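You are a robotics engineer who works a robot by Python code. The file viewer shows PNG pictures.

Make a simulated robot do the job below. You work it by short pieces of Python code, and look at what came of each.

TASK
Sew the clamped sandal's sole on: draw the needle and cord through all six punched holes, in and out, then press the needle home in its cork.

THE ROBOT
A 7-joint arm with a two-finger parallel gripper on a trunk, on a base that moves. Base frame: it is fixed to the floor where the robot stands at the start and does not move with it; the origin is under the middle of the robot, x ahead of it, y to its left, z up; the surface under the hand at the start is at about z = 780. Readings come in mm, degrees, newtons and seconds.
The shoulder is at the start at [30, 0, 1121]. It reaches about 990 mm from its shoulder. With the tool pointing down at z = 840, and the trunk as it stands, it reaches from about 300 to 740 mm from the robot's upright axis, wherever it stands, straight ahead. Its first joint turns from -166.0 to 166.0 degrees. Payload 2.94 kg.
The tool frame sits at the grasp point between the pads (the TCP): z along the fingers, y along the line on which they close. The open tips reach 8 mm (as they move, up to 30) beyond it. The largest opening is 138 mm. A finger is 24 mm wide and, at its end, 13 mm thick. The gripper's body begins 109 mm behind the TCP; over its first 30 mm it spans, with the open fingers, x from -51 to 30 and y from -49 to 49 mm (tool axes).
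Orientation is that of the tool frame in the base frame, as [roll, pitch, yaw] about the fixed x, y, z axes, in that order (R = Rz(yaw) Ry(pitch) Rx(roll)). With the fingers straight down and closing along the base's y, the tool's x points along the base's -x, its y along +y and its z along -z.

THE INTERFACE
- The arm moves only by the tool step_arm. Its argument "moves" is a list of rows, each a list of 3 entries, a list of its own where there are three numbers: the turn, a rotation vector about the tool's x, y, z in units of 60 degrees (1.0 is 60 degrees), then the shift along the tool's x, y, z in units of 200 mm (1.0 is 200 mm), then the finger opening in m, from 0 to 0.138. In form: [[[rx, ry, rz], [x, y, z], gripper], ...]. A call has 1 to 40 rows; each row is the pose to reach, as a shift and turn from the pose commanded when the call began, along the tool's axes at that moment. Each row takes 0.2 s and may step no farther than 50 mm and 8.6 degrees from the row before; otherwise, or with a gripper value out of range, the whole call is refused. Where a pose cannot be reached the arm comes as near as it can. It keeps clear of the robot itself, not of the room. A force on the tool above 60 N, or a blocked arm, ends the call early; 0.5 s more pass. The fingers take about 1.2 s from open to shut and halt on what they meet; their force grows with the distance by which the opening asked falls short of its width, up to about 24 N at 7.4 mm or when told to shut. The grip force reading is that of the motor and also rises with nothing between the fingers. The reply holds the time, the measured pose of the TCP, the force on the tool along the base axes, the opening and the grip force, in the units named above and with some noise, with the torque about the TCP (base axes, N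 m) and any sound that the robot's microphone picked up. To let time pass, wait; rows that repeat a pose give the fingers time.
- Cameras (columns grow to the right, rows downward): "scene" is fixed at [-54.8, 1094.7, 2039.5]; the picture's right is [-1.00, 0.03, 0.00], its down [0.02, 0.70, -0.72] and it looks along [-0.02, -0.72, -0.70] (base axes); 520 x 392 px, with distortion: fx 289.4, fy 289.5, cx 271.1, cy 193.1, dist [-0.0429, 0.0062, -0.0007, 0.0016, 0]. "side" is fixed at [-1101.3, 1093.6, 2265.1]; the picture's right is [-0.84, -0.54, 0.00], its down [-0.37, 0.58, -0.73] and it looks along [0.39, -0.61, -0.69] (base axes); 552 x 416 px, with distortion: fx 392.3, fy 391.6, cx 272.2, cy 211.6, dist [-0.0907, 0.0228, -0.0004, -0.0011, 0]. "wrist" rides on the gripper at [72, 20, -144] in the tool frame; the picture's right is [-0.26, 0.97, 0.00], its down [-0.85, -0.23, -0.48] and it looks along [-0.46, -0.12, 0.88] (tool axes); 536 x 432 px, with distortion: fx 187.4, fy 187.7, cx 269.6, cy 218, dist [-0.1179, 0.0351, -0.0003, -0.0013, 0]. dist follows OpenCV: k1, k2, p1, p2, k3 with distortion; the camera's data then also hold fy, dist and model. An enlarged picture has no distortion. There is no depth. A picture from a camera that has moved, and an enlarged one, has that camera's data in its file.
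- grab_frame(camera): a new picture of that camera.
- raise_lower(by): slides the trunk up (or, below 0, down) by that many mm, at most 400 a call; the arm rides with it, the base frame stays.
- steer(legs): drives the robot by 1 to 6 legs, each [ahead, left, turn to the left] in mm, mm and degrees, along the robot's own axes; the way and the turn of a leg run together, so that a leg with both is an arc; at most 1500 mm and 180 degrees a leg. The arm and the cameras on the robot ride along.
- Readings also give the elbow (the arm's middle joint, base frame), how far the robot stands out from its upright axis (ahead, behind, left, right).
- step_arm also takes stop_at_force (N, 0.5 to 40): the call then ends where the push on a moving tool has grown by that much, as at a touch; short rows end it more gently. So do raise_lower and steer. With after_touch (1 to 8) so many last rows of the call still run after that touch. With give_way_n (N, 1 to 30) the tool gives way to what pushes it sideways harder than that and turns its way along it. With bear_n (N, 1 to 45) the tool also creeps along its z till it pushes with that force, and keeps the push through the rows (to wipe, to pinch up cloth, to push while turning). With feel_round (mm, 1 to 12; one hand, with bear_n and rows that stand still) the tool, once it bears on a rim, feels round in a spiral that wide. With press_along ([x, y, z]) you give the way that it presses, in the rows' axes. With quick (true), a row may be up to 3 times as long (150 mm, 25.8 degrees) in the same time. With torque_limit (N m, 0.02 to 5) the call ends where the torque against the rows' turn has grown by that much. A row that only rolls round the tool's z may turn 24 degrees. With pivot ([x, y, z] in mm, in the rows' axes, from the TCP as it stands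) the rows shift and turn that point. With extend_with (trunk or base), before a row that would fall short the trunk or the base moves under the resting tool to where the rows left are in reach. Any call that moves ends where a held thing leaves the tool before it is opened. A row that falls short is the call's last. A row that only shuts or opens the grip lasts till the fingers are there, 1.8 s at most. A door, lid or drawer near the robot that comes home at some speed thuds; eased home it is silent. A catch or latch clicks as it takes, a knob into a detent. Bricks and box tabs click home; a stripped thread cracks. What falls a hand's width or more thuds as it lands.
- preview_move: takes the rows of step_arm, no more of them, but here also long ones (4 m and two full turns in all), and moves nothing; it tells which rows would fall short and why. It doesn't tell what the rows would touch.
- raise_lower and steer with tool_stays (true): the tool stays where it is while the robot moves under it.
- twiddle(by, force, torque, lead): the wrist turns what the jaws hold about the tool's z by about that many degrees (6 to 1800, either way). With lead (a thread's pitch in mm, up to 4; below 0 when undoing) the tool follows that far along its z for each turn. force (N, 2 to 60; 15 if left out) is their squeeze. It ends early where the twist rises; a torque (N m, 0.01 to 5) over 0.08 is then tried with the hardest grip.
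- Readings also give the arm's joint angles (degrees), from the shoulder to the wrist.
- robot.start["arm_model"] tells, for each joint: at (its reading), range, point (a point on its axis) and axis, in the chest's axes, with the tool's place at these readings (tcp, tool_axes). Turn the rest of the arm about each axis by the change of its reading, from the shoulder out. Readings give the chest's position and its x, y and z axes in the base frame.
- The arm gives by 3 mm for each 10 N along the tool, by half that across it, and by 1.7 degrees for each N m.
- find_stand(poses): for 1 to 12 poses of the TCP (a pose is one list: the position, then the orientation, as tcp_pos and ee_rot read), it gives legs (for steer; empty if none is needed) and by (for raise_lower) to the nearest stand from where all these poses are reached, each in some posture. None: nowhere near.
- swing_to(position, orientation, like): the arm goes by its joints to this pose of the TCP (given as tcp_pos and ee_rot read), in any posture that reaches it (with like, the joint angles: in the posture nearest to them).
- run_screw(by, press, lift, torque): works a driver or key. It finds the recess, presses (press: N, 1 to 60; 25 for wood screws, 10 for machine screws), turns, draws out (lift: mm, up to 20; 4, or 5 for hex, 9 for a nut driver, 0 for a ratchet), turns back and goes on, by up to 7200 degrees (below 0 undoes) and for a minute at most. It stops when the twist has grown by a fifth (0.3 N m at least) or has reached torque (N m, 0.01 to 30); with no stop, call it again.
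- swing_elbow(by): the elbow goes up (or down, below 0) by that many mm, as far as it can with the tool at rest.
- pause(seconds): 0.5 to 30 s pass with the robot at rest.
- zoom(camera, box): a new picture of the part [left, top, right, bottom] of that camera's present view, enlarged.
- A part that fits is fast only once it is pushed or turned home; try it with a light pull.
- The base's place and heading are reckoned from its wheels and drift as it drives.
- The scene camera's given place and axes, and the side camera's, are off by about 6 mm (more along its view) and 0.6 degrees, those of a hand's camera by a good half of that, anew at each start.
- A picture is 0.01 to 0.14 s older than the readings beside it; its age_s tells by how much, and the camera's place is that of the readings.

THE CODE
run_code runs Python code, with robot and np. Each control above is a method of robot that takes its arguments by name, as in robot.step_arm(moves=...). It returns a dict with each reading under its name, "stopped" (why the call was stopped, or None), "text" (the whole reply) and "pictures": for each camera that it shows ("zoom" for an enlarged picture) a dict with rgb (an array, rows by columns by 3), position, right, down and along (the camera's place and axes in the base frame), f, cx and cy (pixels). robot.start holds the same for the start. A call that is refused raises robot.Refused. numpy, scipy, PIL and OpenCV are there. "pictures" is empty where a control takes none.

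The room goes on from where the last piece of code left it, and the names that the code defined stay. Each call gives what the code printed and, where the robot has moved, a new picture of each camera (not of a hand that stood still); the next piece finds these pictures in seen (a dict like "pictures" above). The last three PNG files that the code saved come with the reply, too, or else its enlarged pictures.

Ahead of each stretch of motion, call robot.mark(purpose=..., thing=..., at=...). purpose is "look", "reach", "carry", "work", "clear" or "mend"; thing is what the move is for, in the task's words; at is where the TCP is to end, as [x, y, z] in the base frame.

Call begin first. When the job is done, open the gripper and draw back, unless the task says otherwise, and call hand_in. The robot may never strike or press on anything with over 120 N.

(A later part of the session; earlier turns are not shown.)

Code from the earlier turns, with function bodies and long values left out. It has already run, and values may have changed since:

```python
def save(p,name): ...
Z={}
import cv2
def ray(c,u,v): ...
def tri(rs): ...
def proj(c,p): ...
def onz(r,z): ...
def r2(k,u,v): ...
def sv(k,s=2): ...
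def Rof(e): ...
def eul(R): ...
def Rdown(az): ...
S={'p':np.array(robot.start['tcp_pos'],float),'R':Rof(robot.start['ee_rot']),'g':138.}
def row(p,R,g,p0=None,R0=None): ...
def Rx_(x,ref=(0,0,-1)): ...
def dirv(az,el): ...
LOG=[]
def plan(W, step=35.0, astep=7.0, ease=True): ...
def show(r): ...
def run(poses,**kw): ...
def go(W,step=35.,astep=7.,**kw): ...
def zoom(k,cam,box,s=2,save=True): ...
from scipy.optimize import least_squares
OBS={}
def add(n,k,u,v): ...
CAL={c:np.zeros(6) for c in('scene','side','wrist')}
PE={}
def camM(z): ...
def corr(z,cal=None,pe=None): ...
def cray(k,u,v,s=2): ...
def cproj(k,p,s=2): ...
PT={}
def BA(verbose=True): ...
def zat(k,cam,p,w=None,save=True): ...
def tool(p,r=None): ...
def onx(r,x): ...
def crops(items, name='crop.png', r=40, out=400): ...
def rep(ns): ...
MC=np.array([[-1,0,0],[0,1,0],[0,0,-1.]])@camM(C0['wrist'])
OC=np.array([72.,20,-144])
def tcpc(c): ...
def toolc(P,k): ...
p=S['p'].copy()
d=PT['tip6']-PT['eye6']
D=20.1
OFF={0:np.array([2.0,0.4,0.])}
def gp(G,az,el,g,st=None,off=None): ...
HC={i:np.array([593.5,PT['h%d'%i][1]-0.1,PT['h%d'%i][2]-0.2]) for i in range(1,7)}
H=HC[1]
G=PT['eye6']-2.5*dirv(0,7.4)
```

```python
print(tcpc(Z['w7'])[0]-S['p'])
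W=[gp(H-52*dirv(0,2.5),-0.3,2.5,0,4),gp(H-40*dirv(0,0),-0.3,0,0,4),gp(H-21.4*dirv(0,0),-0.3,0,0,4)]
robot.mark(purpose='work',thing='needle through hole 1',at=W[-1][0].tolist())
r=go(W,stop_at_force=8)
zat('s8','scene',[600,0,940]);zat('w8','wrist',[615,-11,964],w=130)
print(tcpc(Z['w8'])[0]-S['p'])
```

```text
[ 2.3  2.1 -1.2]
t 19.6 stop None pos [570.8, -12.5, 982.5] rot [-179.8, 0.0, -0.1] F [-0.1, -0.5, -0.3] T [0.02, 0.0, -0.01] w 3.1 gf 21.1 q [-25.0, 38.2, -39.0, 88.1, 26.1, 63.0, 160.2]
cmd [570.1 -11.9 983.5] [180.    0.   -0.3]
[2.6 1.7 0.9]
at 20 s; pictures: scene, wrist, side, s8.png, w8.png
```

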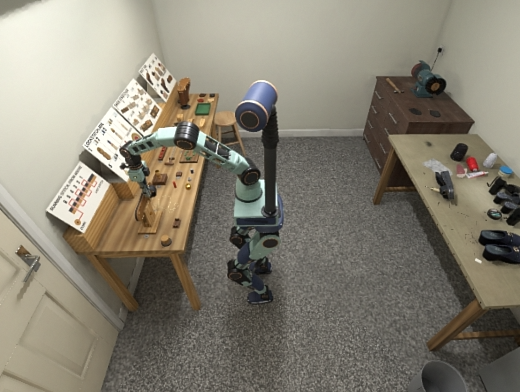

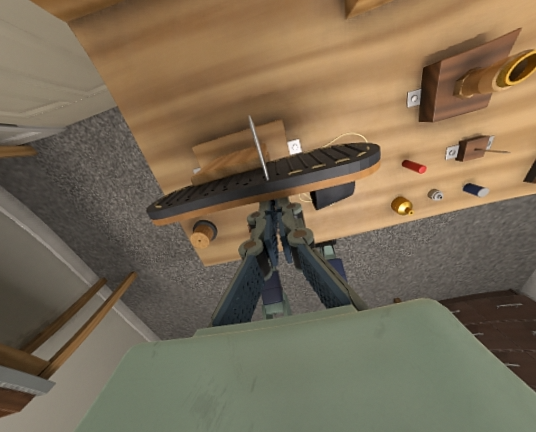

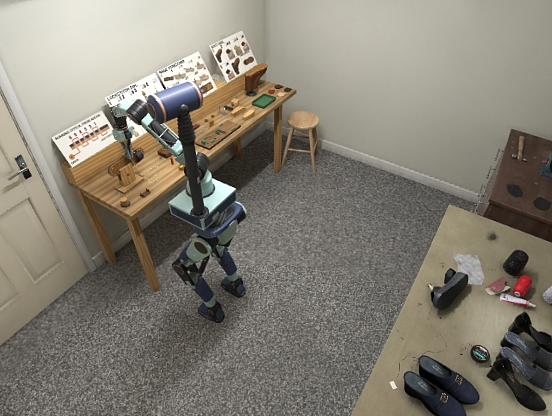

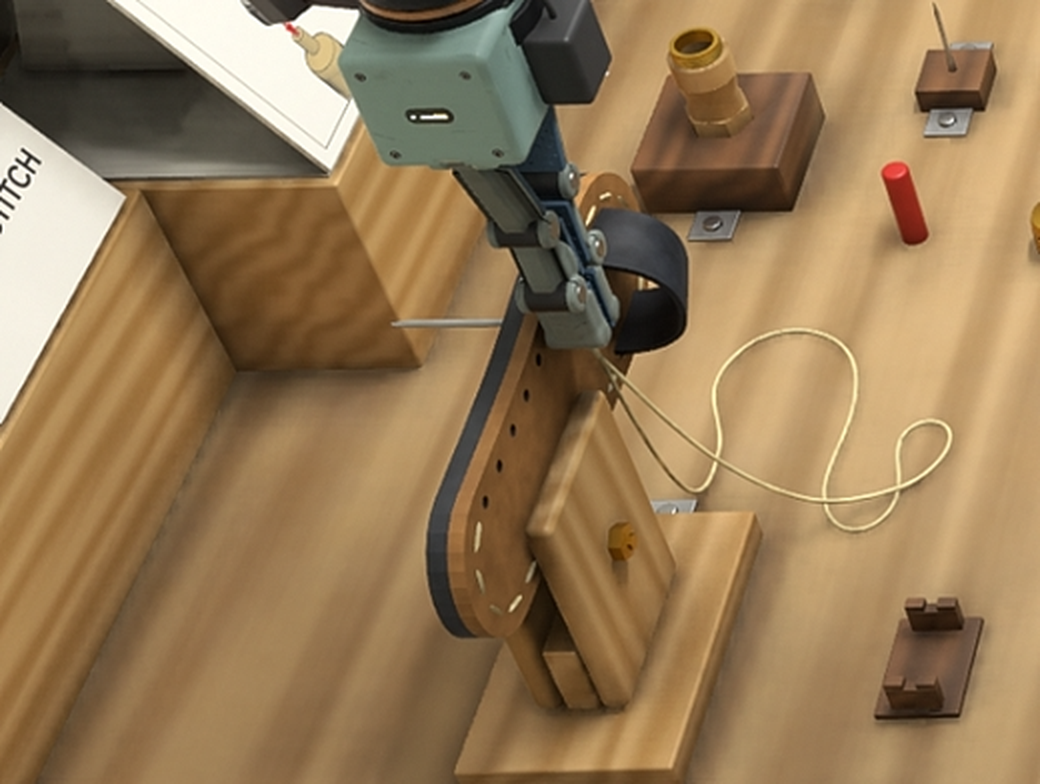

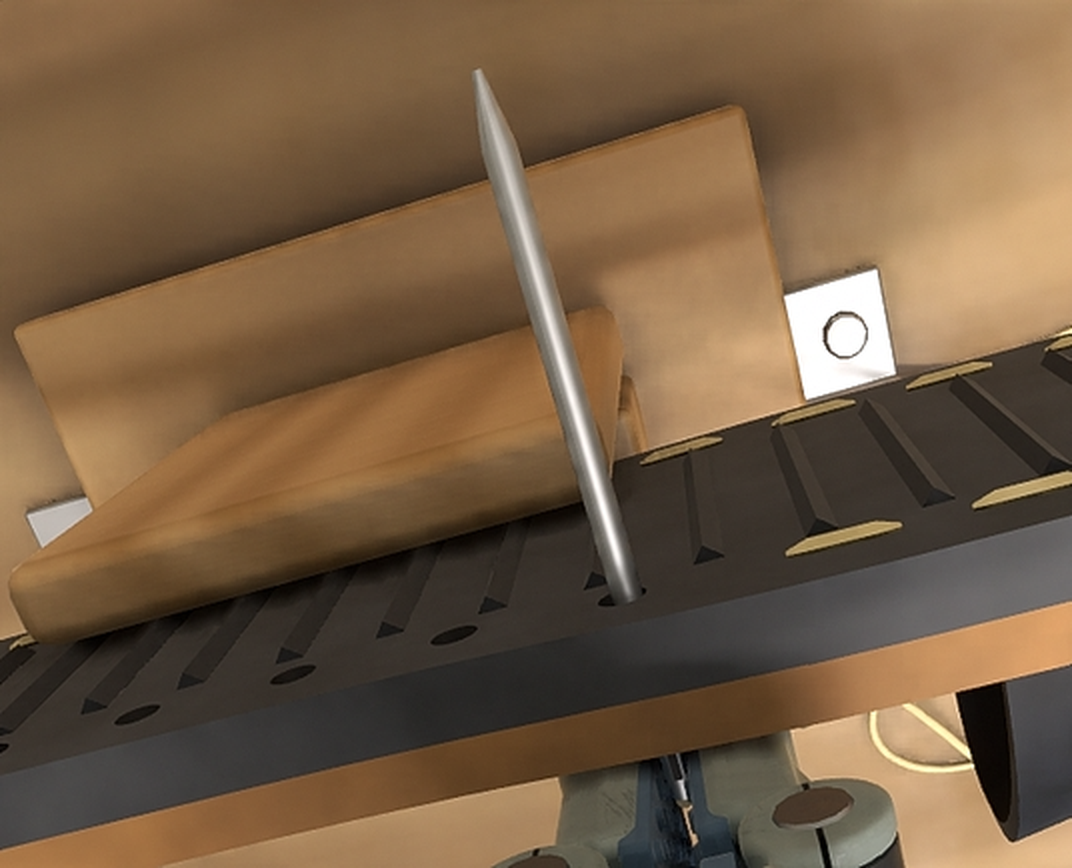

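```python
print([onx(cray('w8',*uv),601.8) for uv in [(493,611),(453,635),(708,560),(390,636)]])
p=S['p'].copy()
robot.mark(purpose='reach',thing='needle behind hole 1',at=[616,-12,982])
r=go([(p,None,10),(p+[-2,0,16],None,10,16),(p+[3,0,30],None,14,16),(p+[22,0,35],Rx_(dirv(-0.3,-3.5)),14,20),(p+[43,0,30],Rx_(dirv(-0.3,-7)),14,22)])
zat('s9','scene',[600,0,940]);zat('w9','wrist',[610,10,964],w=170)
print(tcpc(Z['w9'])[0]-S['p'])
```

```text
[array([601.8,   6.5, 956. ]), array([601.8,  10.9, 961.7]), array([601.8, -20.4, 958.9]), array([601.8,  20. , 954.8])]
t 21.4 stop None pos [613.5, -11.4, 1013.1] rot [-180.0, 7.0, -0.3] F [0.0, 0.6, -0.1] T [0.03, 0.0, -0.01] w 13.7 gf 0.1 q [-18.1, 48.5, -37.6, 64.1, 26.1, 82.7, 164.3]
cmd [ 613.1  -11.9 1013.5] [180.    7.   -0.3]
[-0.4  0.3  1.3]
at 21 s; pictures: scene, wrist, side, s9.png, w9.png
```

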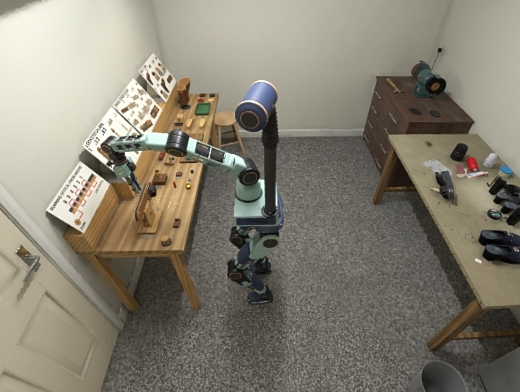

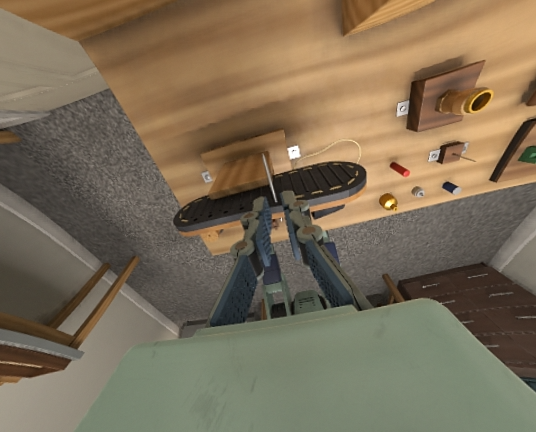

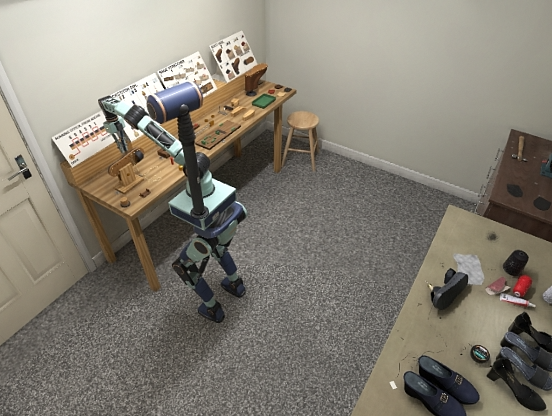

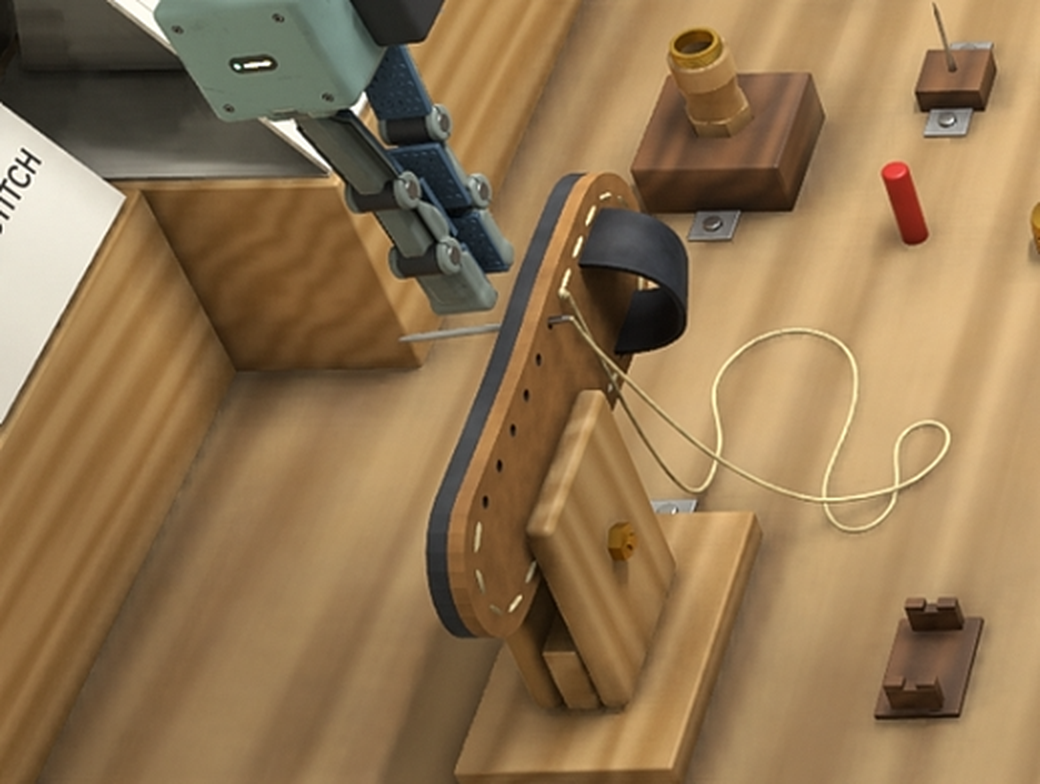

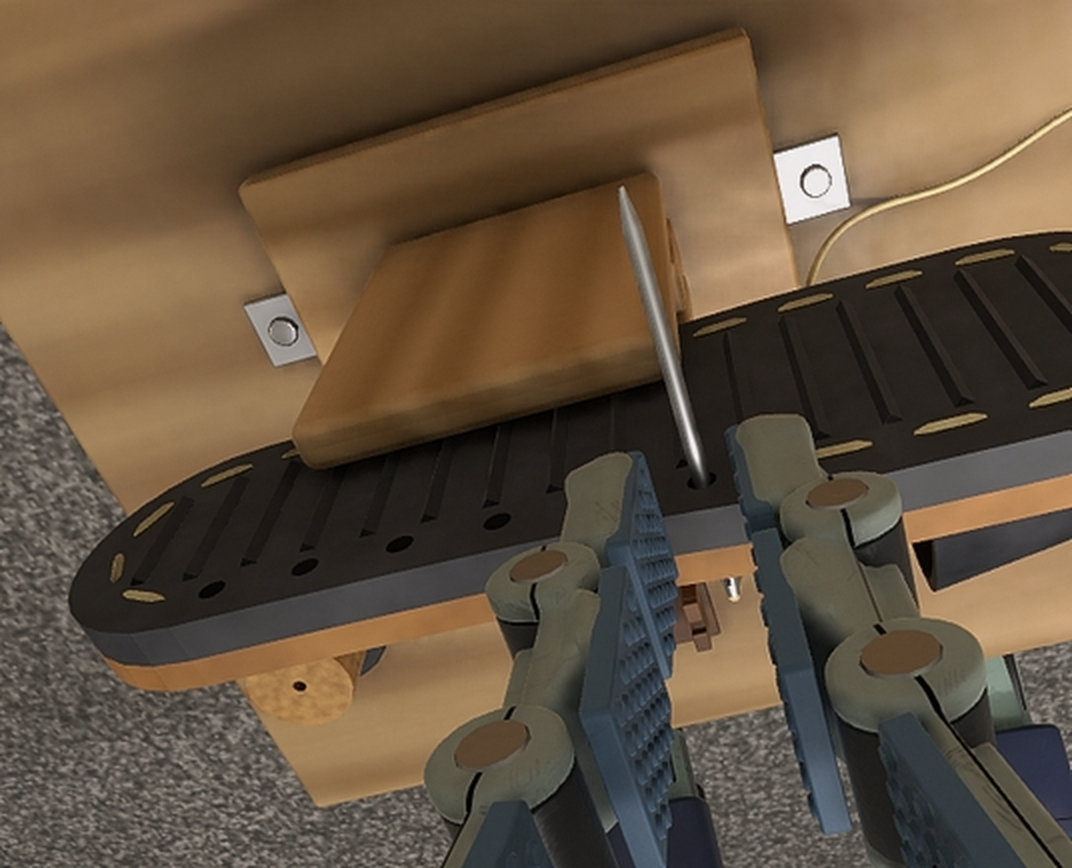

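```python
for n,l in {'tip9':[('s9',400,340),('w9',622,185)],'tip8':[('s8',391,324),('w8',478,69)],'boltR':[('w9',816,181),('w8',845,335)],'boltL':[('w9',282,331)],'cork':[('w9',300,686)],
 'b1':[('w5',567,369),('w6',573,367),('w9',702,481)],'b2':[('w5',395,406),('w6',401,405),('w8',453,635)],'b3':[('w5',230,446),('w6',236,444),('w8',293,675),('w9',497,521)],'b4':[('w5',70,486),('w6',76,484),('w8',137,714),('w9',399,544)]}.items():
    if n=='b2': continue
    for a in l: add(n,*a)
import inspect
_BA=BA
def BA(verbose=False,ps=(.6,.6,.6,.08,.08,.08)):
    names=[n for n in OBS if len(OBS[n])>1]
    keys=sorted({k for n in names for k in OBS[n]})
    poses=sorted({Z[k]['pose'] for k in keys if Z[k]['cam']=='wrist'})
    x0=np.r_[np.concatenate([CAL[c] for c in CAL]),np.concatenate([PE.get(p,np.zeros(6)) for p in poses]),np.concatenate([tri([cray(k,*uv) for k,uv in OBS[n].items()])[0] for n in names])]
    sig=np.r_[[4,4,8,.4,.4,.4]*2,[3,3,3,.25,.25,.25],list(ps)*len(poses)]
    ob=[(i,keys.index(k),*uv) for i,n in enumerate(names) for k,uv in OBS[n].items()]
    ob=np.array(ob);ii=ob[:,0].astype(int);kk=ob[:,1].astype(int)
    F=np.array([[Z[k]['f'],Z[k]['cx'],Z[k]['cy']] for k in keys])[kk]
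    def un(x):
        return {c:x[6*i:6*i+6] for i,c in enumerate(CAL)},{p:x[18+6*i:24+6*i] for i,p in enumerate(poses)},x[len(sig):].reshape(-1,3)
    def f(x):
        cal,pe,P=un(x);cc=[corr(Z[k],cal,pe) for k in keys]
        O=np.array([c[0] for c in cc])[kk];M=np.array([c[1] for c in cc])[kk]
        q=np.einsum('ni,nij->nj',P[ii]-O,M)
        return np.r_[x[:len(sig)]/sig,(((F[:,1:]+F[:,:1]*q[:,:2]/q[:,2:]+.5)*2-.5-ob[:,2:])/1.2).ravel()]
    s=least_squares(f,x0,loss='soft_l1',f_scale=2,x_scale='jac')
    cal,pe,P=un(s.x);CAL.update(cal);PE.update(pe);PT.update(zip(names,P))
BA();rep(['h1','h2','h3','h4','h5','h6','b1','b3','b4','tip8','tip9','cork','boltL','boltR'])
def true(k):
    o,M=corr(Z[k]);c=CAL['wrist'];R=M@(MC@cv2.Rodrigues(np.radians(c[3:]))[0]).T
    return o-R@(OC+MC@c[:3]),R
for k in ['w1_f','w2_needle','w3_needle','w4','w5','w6','w8','w9']:
    p,R=true(k);L=LOG[Z[k]['pose']-1];print(k,p-L[0],eul(R),np.array(L[2]['tcp_pos'])-L[0])
print(CAL['wrist'])
print([onx(cray('w9',*uv),PT['b4'][0]) for uv in [(304,567),(211,589)]])
for n,k in [('tip3','w3_needle'),('tip4','w4'),('tip5','w5'),('eye5','w5'),('tip8','w8'),('fA','w1_f'),('fB','w1_f'),('fA2','w2_needle'),('fB2','w2_needle')]:
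    p,R=true(k);print(n,(PT[n]-p)@R)
```

```text
h1 [585.1 -11.2 964.9] res [0.5, 1.0, 0.3, 0.5, 0.9]
h2 [585.2   9.5 962. ] res [0.6, 0.4, 0.1, 0.3]
h3 [585.3  30.3 960.4] res [0.4, 0.8, 0.1, 0.4]
h4 [585.2  51.1 959.7] res [0.3, 0.3, 0.2, 0.3]
h5 [585.6  71.7 959. ] res [0.9, 0.5, 0.4]
h6 [585.2  92.7 959.2] res [0.3, 0.1, 0.1]
b1 [602.2 -11.2 967.7] res [0.2, 0.1, 0.4]
b3 [602.   29.8 962.8] res [0.4, 0.3, 0.6, 0.3]
b4 [602.   50.4 962. ] res [0.5, 0.4, 0.5, 0.8]
tip8 [656.2 -11.7 965.1] res [0.3, 0.1]
tip9 [655.1 -11.4 955.5] res [0.9, 0.3]
cork [474.5 169.4 822.1] res [1.4, 0.7, 1.2, 0.5, 0.3, 0.6, 1.8, 0.3, 0.3, 0.5]
boltL [594.6 126.5 786.9] res [0.5, 2.2, 0.9, 2.6, 0.8, 0.6]
boltR [594.2 -57.3 786.8] res [0.4, 0.8, 0.7, 0.8, 1.2, 0.7]
w1_f [ 1.2  0.7 -0.4] [-179.9    0.3   89.8] [ 1.1 -0.4  0.5]
w2_needle [-1.2  1.  -0.9] [-179.7   -0.    90.8] [-1.2  0.1 -1. ]
w3_needle [0.2 1.7 1.4] [180.    0.   91.3] [-0.3 -0.3  1.9]
w4 [ 1.8  1.4 -1.3] [180.    0.1   0.1] [ 2.4  0.4 -0.4]
w5 [ 1.8  1.  -0.3] [-179.9    0.2    0.3] [ 1.9  0.6 -0.9]
w6 [ 1.9  1.6 -0.1] [-179.8    0.1    0.3] [ 0.8 -0.4 -0.2]
w8 [2.2 0.5 0.4] [-179.8    0.1   -0.1] [ 0.7 -0.6 -1. ]
w9 [0.9 0.3 0.2] [-179.9    7.    -0.3] [ 0.4  0.5 -0.4]
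[-6.1 -1.3 -3.5  0.1 -0.   0. ]
[array([602. ,  71.1, 961.6]), array([602. ,  91.8, 960.9])]
tip3 [41.2  0.3 19.2]
tip4 [41.9  0.6 17. ]
tip5 [41.4  0.6 18.5]
eye5 [-40.7   0.2  18.4]
tip8 [83.9  0.3 18.6]
fA [11.4 13.7 25.7]
fB [ 11.3 -12.4  25.1]
fA2 [11.7  9.6 24.2]
fB2 [11.3 -8.3 24.5]
at 21 s; pictures: none, as the robot has not moved
```

```python
def BA(ps=(.6,.6,.6,.08,.08,.08)):
    names=[n for n in OBS if len(OBS[n])>1]
    keys=sorted({k for n in names for k in OBS[n]})
    poses=sorted({Z[k]['pose'] for k in keys if Z[k]['cam']=='wrist'})
    x0=np.r_[np.concatenate([CAL[c] for c in CAL]),np.concatenate([PE.get(p,np.zeros(6)) for p in poses]),np.concatenate([PT[n] if n in PT else tri([cray(k,*uv) for k,uv in OBS[n].items()])[0] for n in names])]
    sig=np.r_[[4,4,8,.4,.4,.4]*2,[3,3,3,.25,.25,.25],list(ps)*len(poses)]
    ob=np.array([(i,keys.index(k),*uv) for i,n in enumerate(names) for k,uv in OBS[n].items()]);ii=ob[:,0].astype(int);kk=ob[:,1].astype(int)
    F=np.array([[Z[k]['f'],Z[k]['cx'],Z[k]['cy']] for k in keys])[kk]
    bi=[names.index('b%d'%i) for i in range(1,7) if 'b%d'%i in names];hi=[names.index('h%d'%i) for i in range(1,7) if 'b%d'%i in names];h1=names.index('h1')
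    def un(x):
        return {c:x[6*i:6*i+6] for i,c in enumerate(CAL)},{p:x[18+6*i:24+6*i] for i,p in enumerate(poses)},x[len(sig):].reshape(-1,3)
    def f(x):
        cal,pe,P=un(x);cc=[corr(Z[k],cal,pe) for k in keys]
        O=np.array([c[0] for c in cc])[kk];M=np.array([c[1] for c in cc])[kk]
        q=np.einsum('ni,nij->nj',P[ii]-O,M);d=P[bi]-P[hi]
        return np.r_[x[:len(sig)]/sig,(P[h1,2]-963.6)/.05,d[:,2]/.15,(d[:,:2]-d[:,:2].mean(0)).ravel()/.15,(((F[:,1:]+F[:,:1]*q[:,:2]/q[:,2:]+.5)*2-.5-ob[:,2:])/1.2).ravel()]
    s=least_squares(f,x0,loss='soft_l1',f_scale=2,x_scale='jac')
    cal,pe,P=un(s.x);CAL.update(cal);PE.update(pe);PT.update(zip(names,P))
for a in [('w5',395,406),('w6',401,405),('w8',453,635)]: add('b2',*a)
PT['b2']=PT['h2']+[16.7,0,0]
BA();rep(['h1','h2','h3','h4','h5','h6','b1','b2','b3','b4','tip9'])
print(true('w9')[0]-S['p'])
D=21.5
G=H+22.2*dirv(-0.3,-8.2)
off=np.array([1.0,0.2,0])
W=[gp(G+[1,0,14],-0.3,-8,14,8,off),gp(G,-0.3,-8,14,4,off)]
robot.mark(purpose='reach',thing='needle behind hole 1',at=W[-1][0].tolist())
r=go(W,stop_at_force=4)
if not r['stopped']: r=go([(S['p'],None,0)])
zat('s10','scene',[600,0,940]);zat('w10','wrist',[610,10,964],w=170)
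```

```text
h1 [585.1 -11.2 963.6] res [0.6, 0.9, 0.3, 0.6, 0.9]
h2 [585.2   9.5 960.8] res [0.6, 0.4, 0.2, 0.3]
h3 [585.2  30.3 959.3] res [0.4, 0.7, 0.3, 0.4]
h4 [585.2  51.1 958.6] res [0.3, 0.3, 0.2, 0.2]
h5 [585.7  71.6 957.7] res [0.9, 0.6, 0.4]
h6 [585.3  92.5 957.9] res [0.4, 0.2, 0.1]
b1 [601.3 -11.1 963.6] res [0.2, 0.5, 0.8]
b2 [601.4   9.6 960.8] res [0.4, 0.4, 0.4]
b3 [601.3  30.4 959.3] res [0.2, 0.3, 0.4, 0.4]
b4 [601.4  51.2 958.6] res [0.3, 0.3, 0.5, 0.5]
tip9 [655.5 -11.5 954. ] res [0.2, 0.1]
[ 1.4  0.4 -0.2]
t 23.5 stop None pos [618.5, -11.1, 981.6] rot [-180.0, 8.0, -0.2] F [-0.1, 0.5, -0.3] T [0.0, -0.01, 0.01] w 13.7 gf 0.1 q [-17.4, 51.6, -36.6, 63.7, 27.0, 80.8, 164.3]
cmd [617.5 -11.8 981.5] [180.    8.   -0.3]
t 24.0 stop None pos [618.5, -11.0, 981.6] rot [-180.0, 7.9, -0.2] F [0.3, -0.5, 0.5] T [-0.01, -0.03, 0.02] w 3.6 gf 20.7 q [-17.4, 51.6, -36.6, 63.8, 27.0, 80.8, 164.3]
cmd [617.5 -11.8 981.5] [180.    8.   -0.3]
at 24 s; pictures: scene, wrist, side, s10.png, w10.png
```

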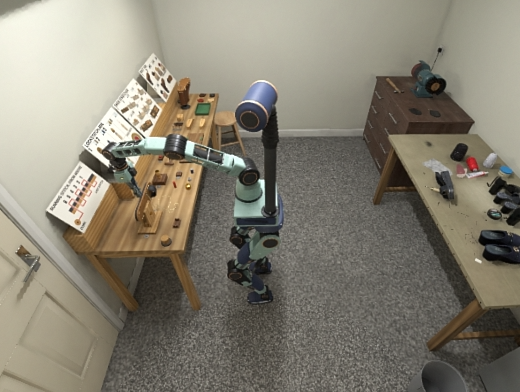

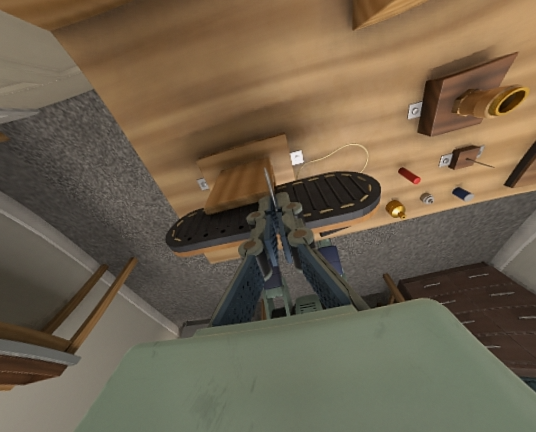

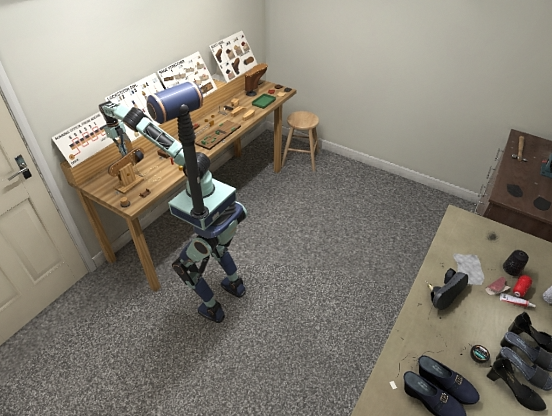

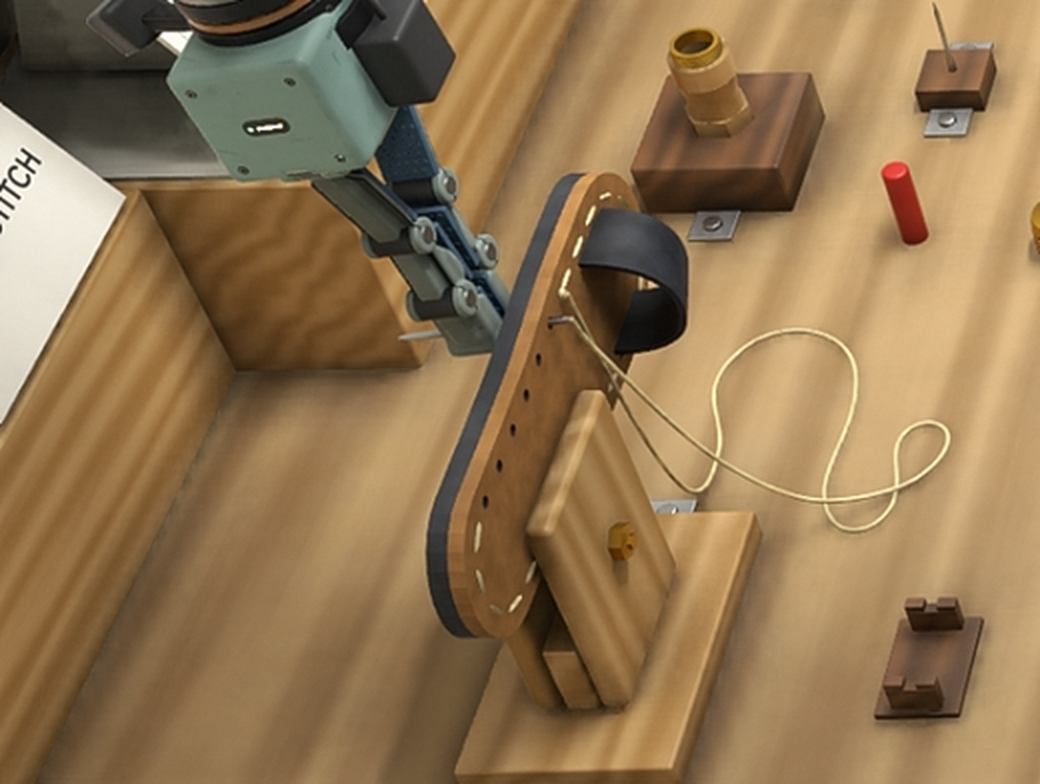

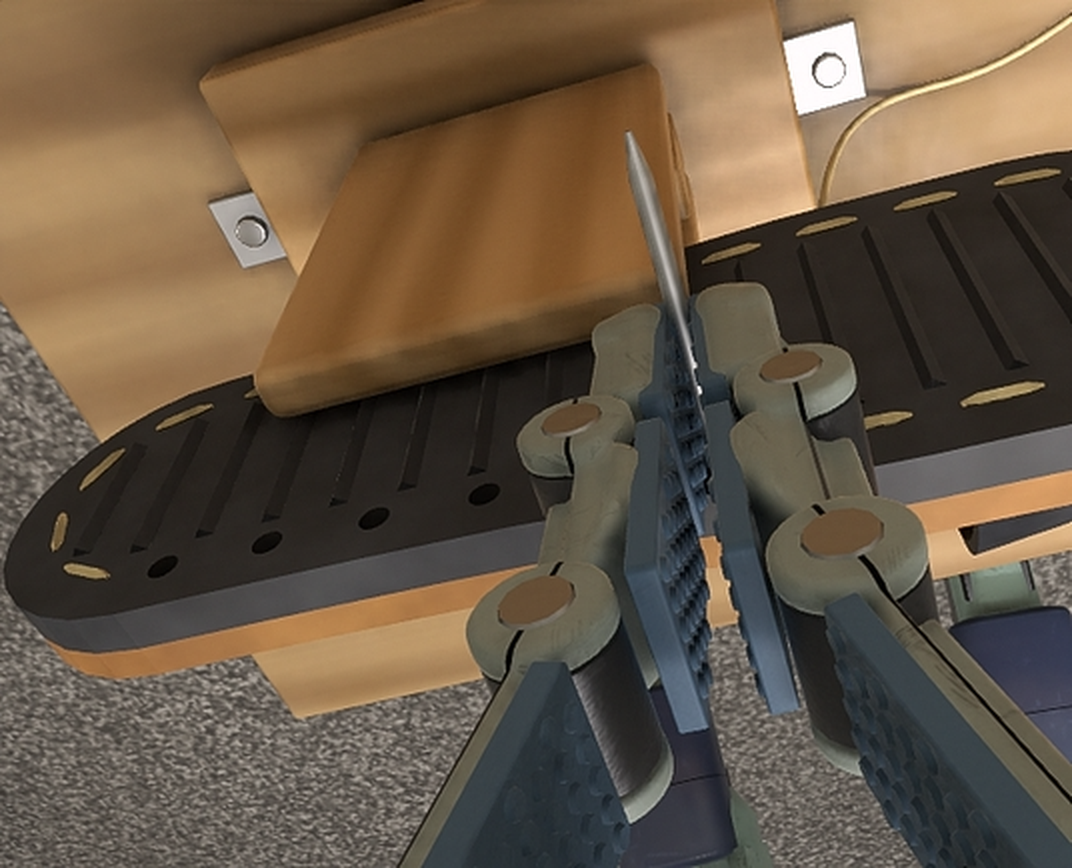

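```python
for n,l in {'tip10':[('s10',399,338),('w10',628,130)],'boltR':[('w10',829,70)],'boltL':[('w10',251,232)],
 'b3':[('w10',484,494)],'b4':[('w10',374,518)],'b5':[('w10',267,542),('w9',304,567)],'b6':[('w10',162,566.5),('w9',211,589)]}.items():
    for a in l: add(n,*a)
PT['b5']=PT['h5']+[16,0,0];PT['b6']=PT['h6']+[16,0,0]
BA();rep(['h2','h4','h5','h6','b2','b4','b5','b6','tip10'])
p,R=true('w10');print((PT['tip10']-p)@R,(HC[1]-p)@R,p-S['p'])
W=[gp(H+32*dirv(-0.3,-4),-0.3,-4,0,4,off),gp(H+45*dirv(-0.3,-1),-0.3,-1,0,5,off),gp(H+85*dirv(-0.3,0),-0.3,0,0,5,off)]
robot.mark(purpose='work',thing='needle and cord out of hole 1',at=W[-1][0].tolist())
r=go(W,stop_at_force=6)
zat('s11','scene',[600,0,920]);zat('w11','wrist',[640,0,964],w=200)
```

```text
h2 [585.3   9.5 960.8] res [0.6, 0.4, 0.2, 0.3]
h4 [585.3  51.1 958.6] res [0.3, 0.3, 0.2, 0.2]
h5 [585.3  71.8 958.1] res [0.9, 0.7, 0.6]
h6 [585.4  92.6 957.9] res [0.4, 0.1, 0.1]
b2 [601.4   9.7 960.8] res [0.4, 0.4, 0.4]
b4 [601.4  51.3 958.6] res [0.3, 0.3, 0.5, 0.4, 0.1]
b5 [601.5  72.  958.1] res [0.3, 0.6]
b6 [601.5  92.8 957.9] res [0.3, 0.2]
tip10 [655.8 -11.5 955. ] res [0.2, 0.1]
[40.   0.6 20.7] [-22.8   0.8  21.1] [ 1.6  1.  -0.4]
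t 27.2 stop None pos [678.6, -11.2, 985.2] rot [179.8, 0.2, -0.5] F [-0.4, -0.9, 0.5] T [0.01, -0.02, 0.01] w 3.6 gf 21.1 q [-14.7, 55.5, -35.9, 54.3, 29.4, 77.9, 165.9]
cmd [677.5 -12.1 984.9] [180.    0.   -0.3]
at 27 s; pictures: scene, wrist, side, s11.png, w11.png
```

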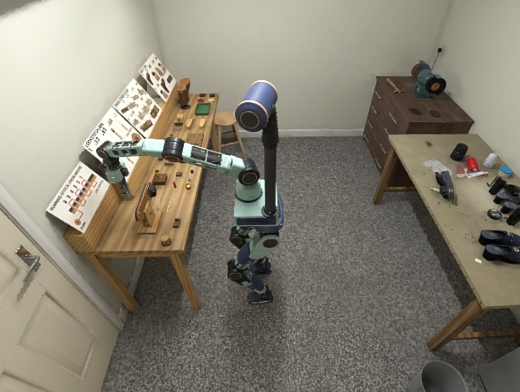

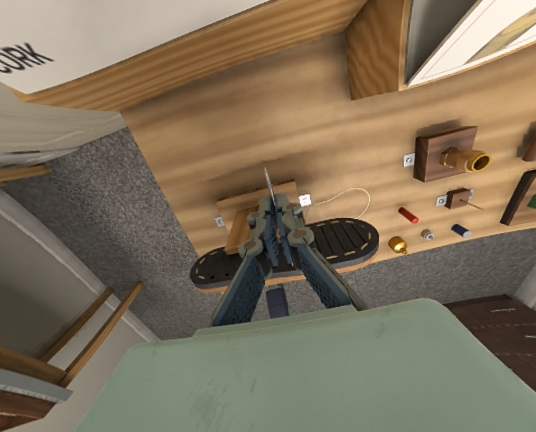

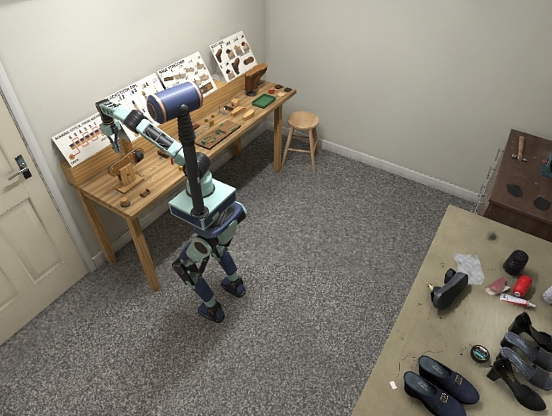

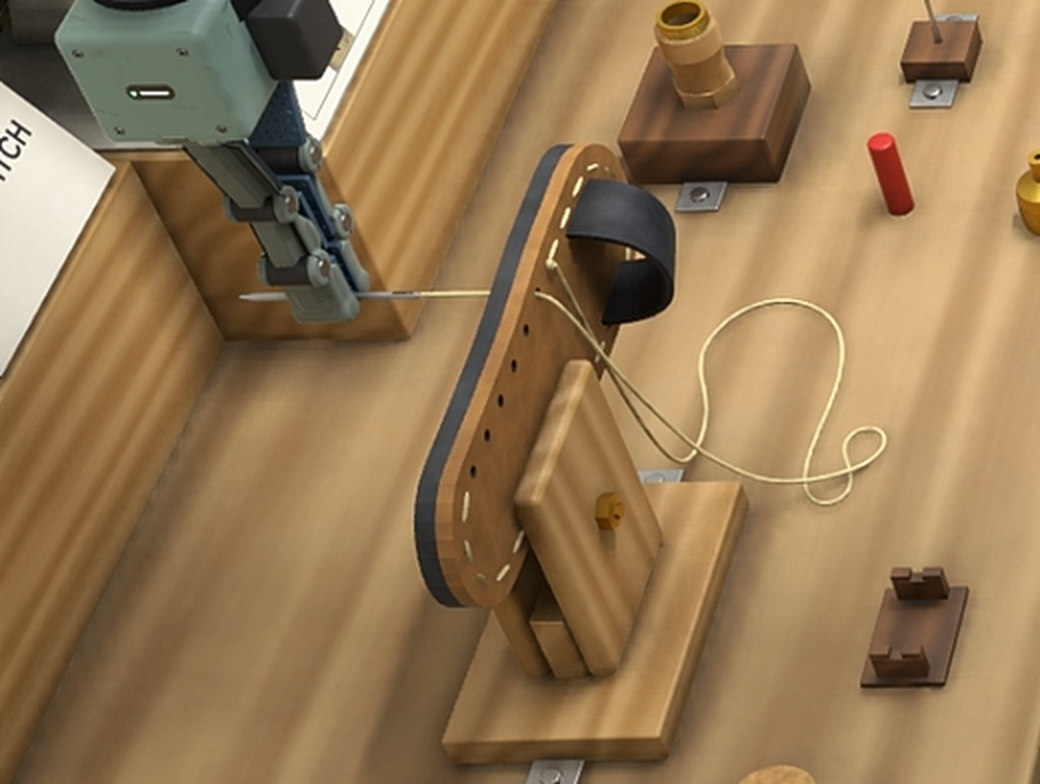

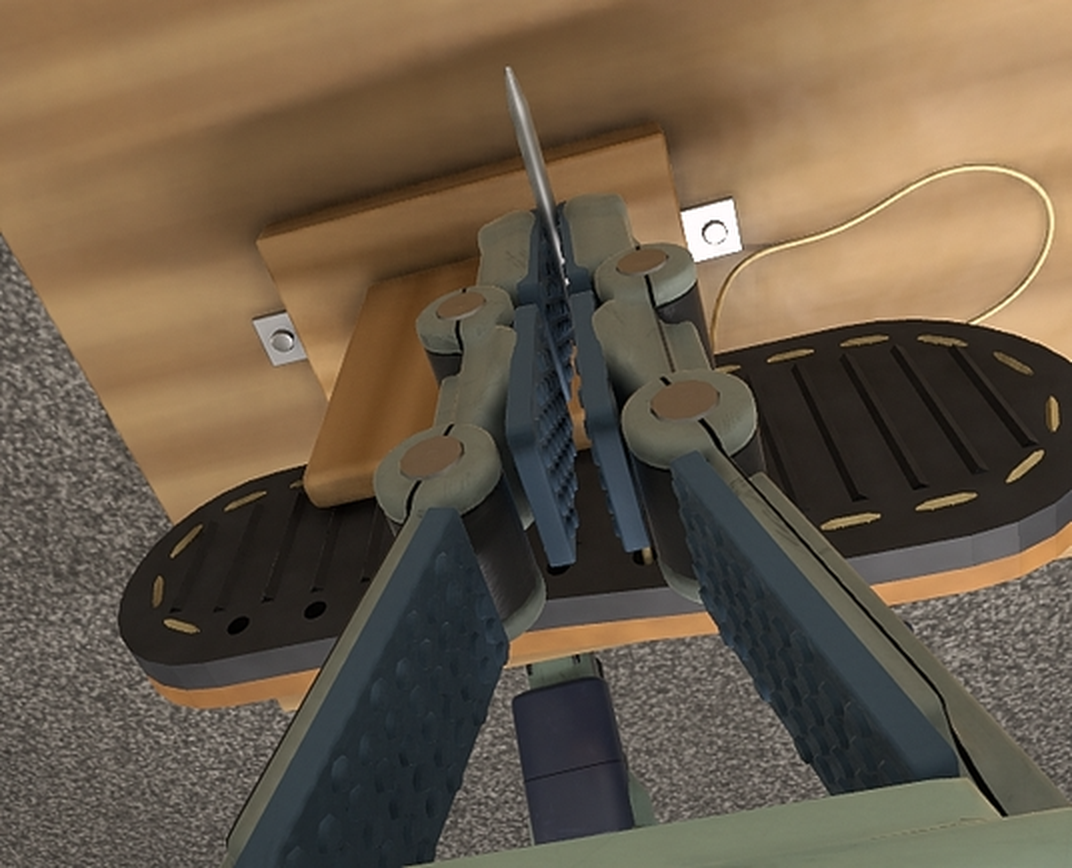

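```python
from scipy.interpolate import PchipInterpolator,CubicSpline
HC={i:(PT['h%d'%i]+PT['b%d'%i])/2-[0,0,.2] for i in range(1,7)}
OFF[0]=np.array([1.5,0.3,0]);OFF[180]=np.array([1.2,1.4,0])
def curve(K,g=0,step=25.,astep=7.,o0=None,o1=None):
    # K rows: x,y,z,az,el of the grip point; smooth path through them
    K=np.array(K,float)
    w=lambda d:np.maximum(np.linalg.norm(d[:,:3],axis=1)/step,np.linalg.norm(d[:,3:],axis=1)/astep)
    t=np.r_[0,np.cumsum(w(np.diff(K,axis=0)))];f=PchipInterpolator(t,K)
    tt=np.linspace(0,t[-1],2000);s=np.r_[0,np.cumsum(w(np.diff(f(tt),axis=0)))]
    n=int(np.ceil(s[-1]))+2;v=np.ones(n);v[[0,-1]]=.35;v[[1,-2]]=.7;u=np.cumsum(v)/v.sum()
    return [gp(q[:3],q[3],q[4],g,None,o0+(o1-o0)*a) for q,a in zip(f(np.interp(u*s[-1],s,tt)),u)]
def Gnow(o): return S['p']+o+D*S['R'][:,2]
H=HC[2];G=H+[56,0,0]
poses=curve([[*Gnow(off),-0.3,0],[688,55,968,45,0],[678,150,972,90,0],[672,70,966,138,0],[*G,180,0]],o0=off,o1=OFF[180])
print(len(poses),robot.preview_move(moves=[row(*q) for q in poses])['text'])
robot.mark(purpose='carry',thing='needle and cord to hole 2',at=poses[-1][0].tolist())
r=run(poses)
zat('s12','scene',[620,0,920]);zat('w12','wrist',[600,30,964],w=200);zat('d12','side',[620,20,940])
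```

```text
28 would fall short: row 28 (row 28: joint 7 at its end (1 is at the shoulder); short by 2.0 mm and 155.0 degrees; another posture of the arm reaches the last pose; with extend_with the robot looks for a place from which the rows are in reach)
t 33.5 stop None pos [648.5, 7.8, 981.3] rot [179.7, 0.0, -179.9] F [0.1, 0.0, 0.0] T [-0.02, 0.02, 0.01] w 3.6 gf 20.5 q [-2.2, 45.5, -2.8, 65.9, 2.3, 68.7, -0.7]
cmd [648.1   8.2 982.1] [180.   0. 180.]
at 33 s; pictures: scene, wrist, side, s12.png, w12.png, d12.png
```

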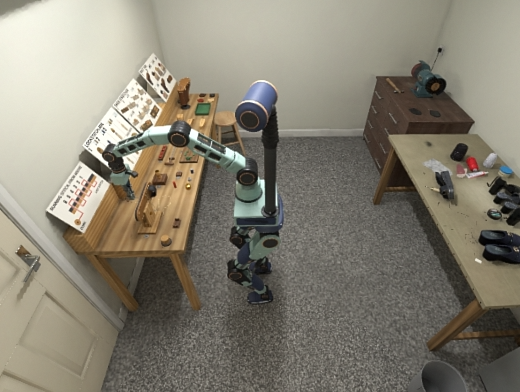

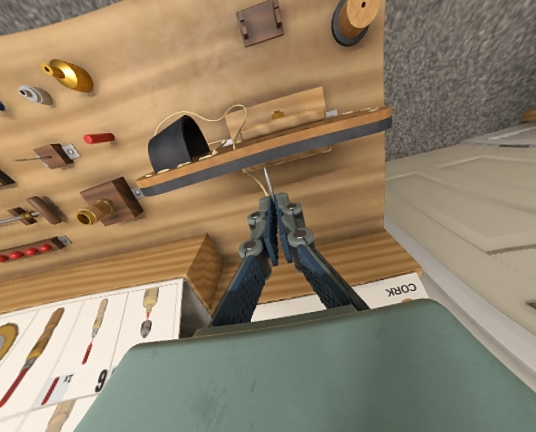

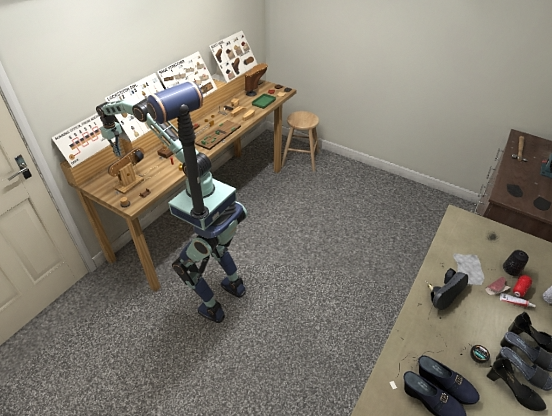

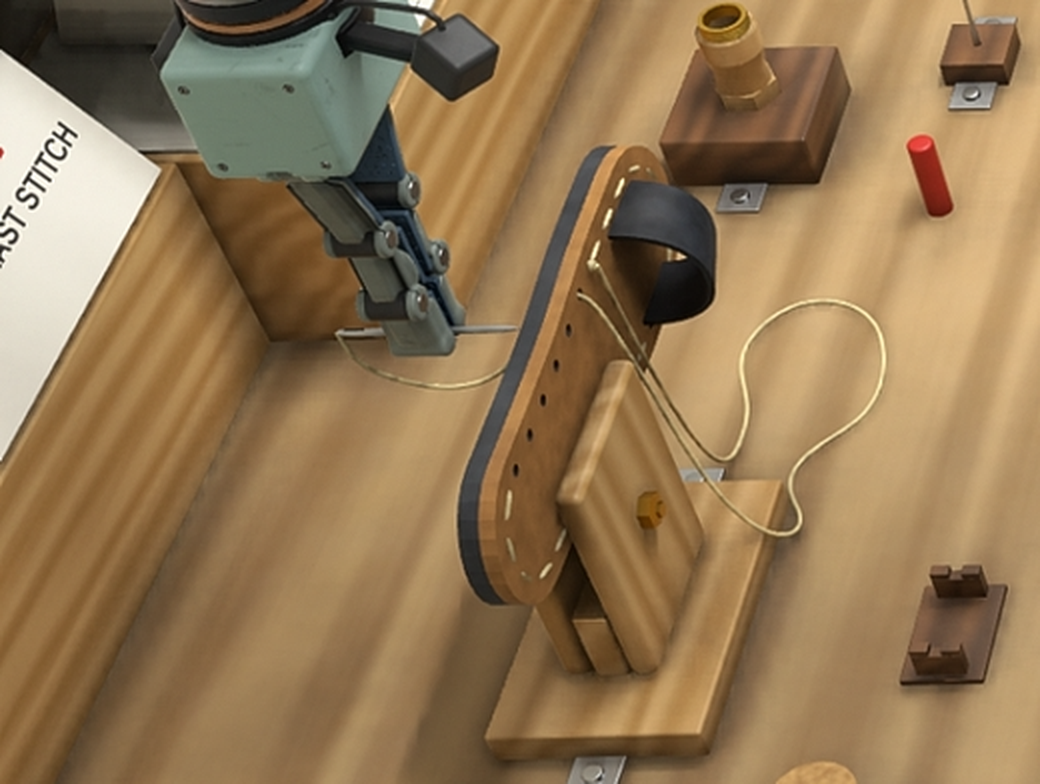

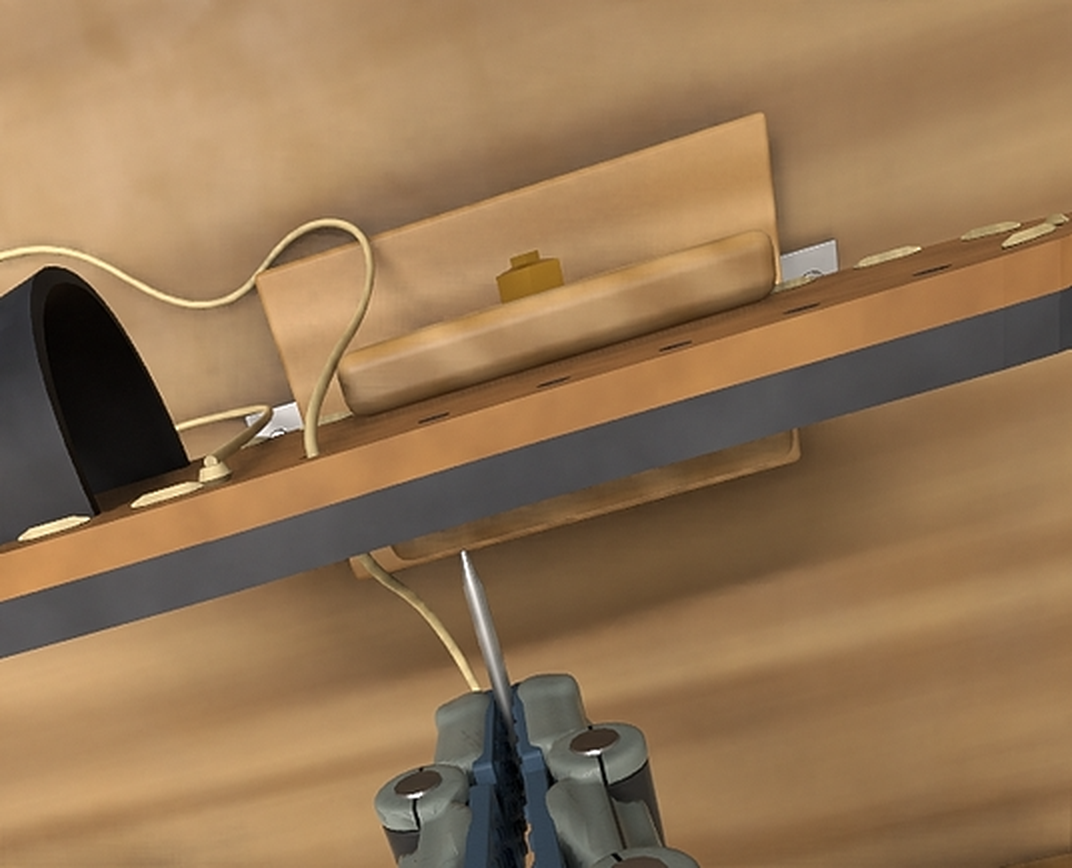

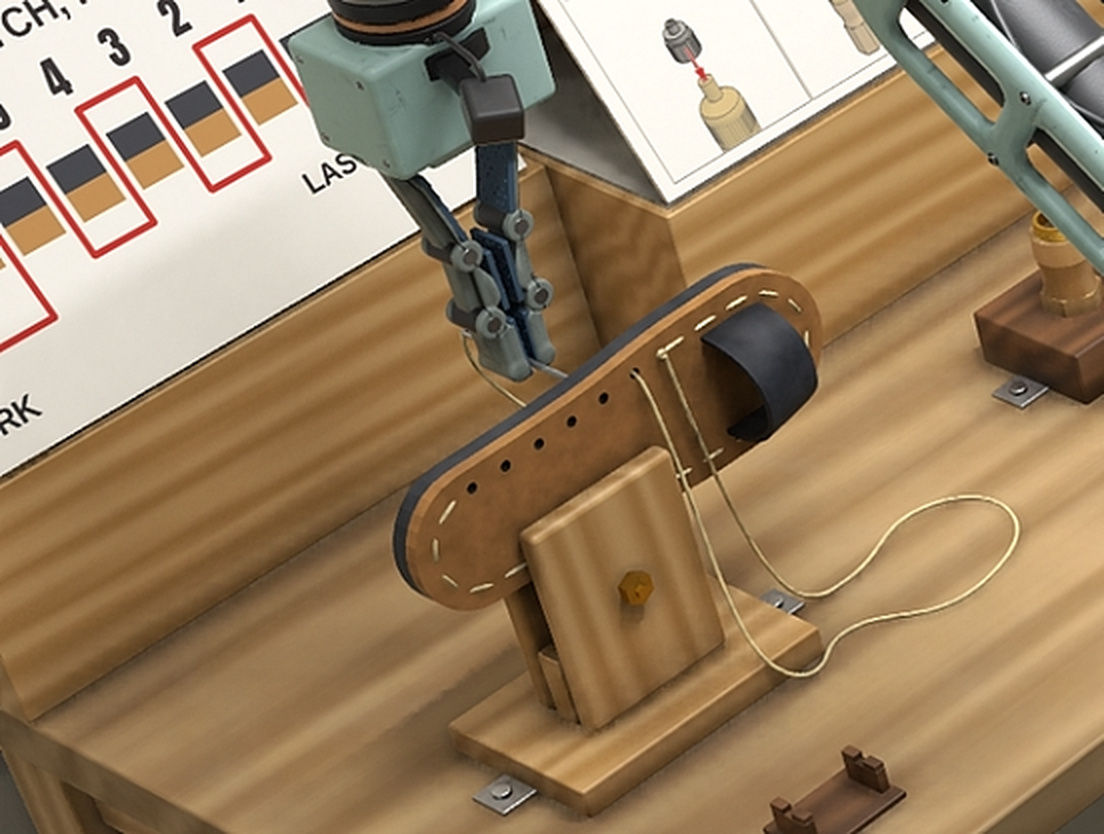

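```python
for n,l in {'tip12':[('s12',517,328),('w12',464,550)],'h2':[('w12',433,418),('s12',568.5,330)],'h3':[('w12',553,383)],'h4':[('w12',676,346)],'h5':[('w12',802,309)],'h6':[('w12',931,271)]}.items():
    for a in l: add(n,*a)
zoom('w12b','wrist',[20,0,400,200])
crops([('s12',517,328),('s12',338,333),('s12',568.5,330),('w12',464,550)]+[('w12b',*cproj('w12b',PT[n])) for n in ['red','brass','grey','cork']])
BA();rep(['h2','b2','h3','h4','h5','h6','tip12'])
p,R=true('w12');print((PT['tip12']-p)@R,p-S['p'],eul(R))
```

```text
h2 [585.1   9.9 960.8] res [0.5, 0.4, 0.3, 0.2, 0.4, 0.4]
b2 [601.2  10.1 960.8] res [0.4, 0.3, 0.4]
h3 [585.1  30.7 959.3] res [0.2, 0.7, 0.2, 0.5, 0.6]
h4 [585.   51.5 958.6] res [0.2, 0.2, 0.2, 0.3, 0.4]
h5 [585.   72.3 958.2] res [0.9, 0.7, 0.8, 0.5]
h6 [585.   93.  957.9] res [0.5, 0.0, 0.1, 0.2]
tip12 [607.5   9.1 962. ] res [1.8, 0.6]
[39.9  0.3 20. ] [-0.8  0.6 -0.2] [ 179.8   -0.1 -180. ]
at 33 s; pictures: w12b.png, crop.png
```

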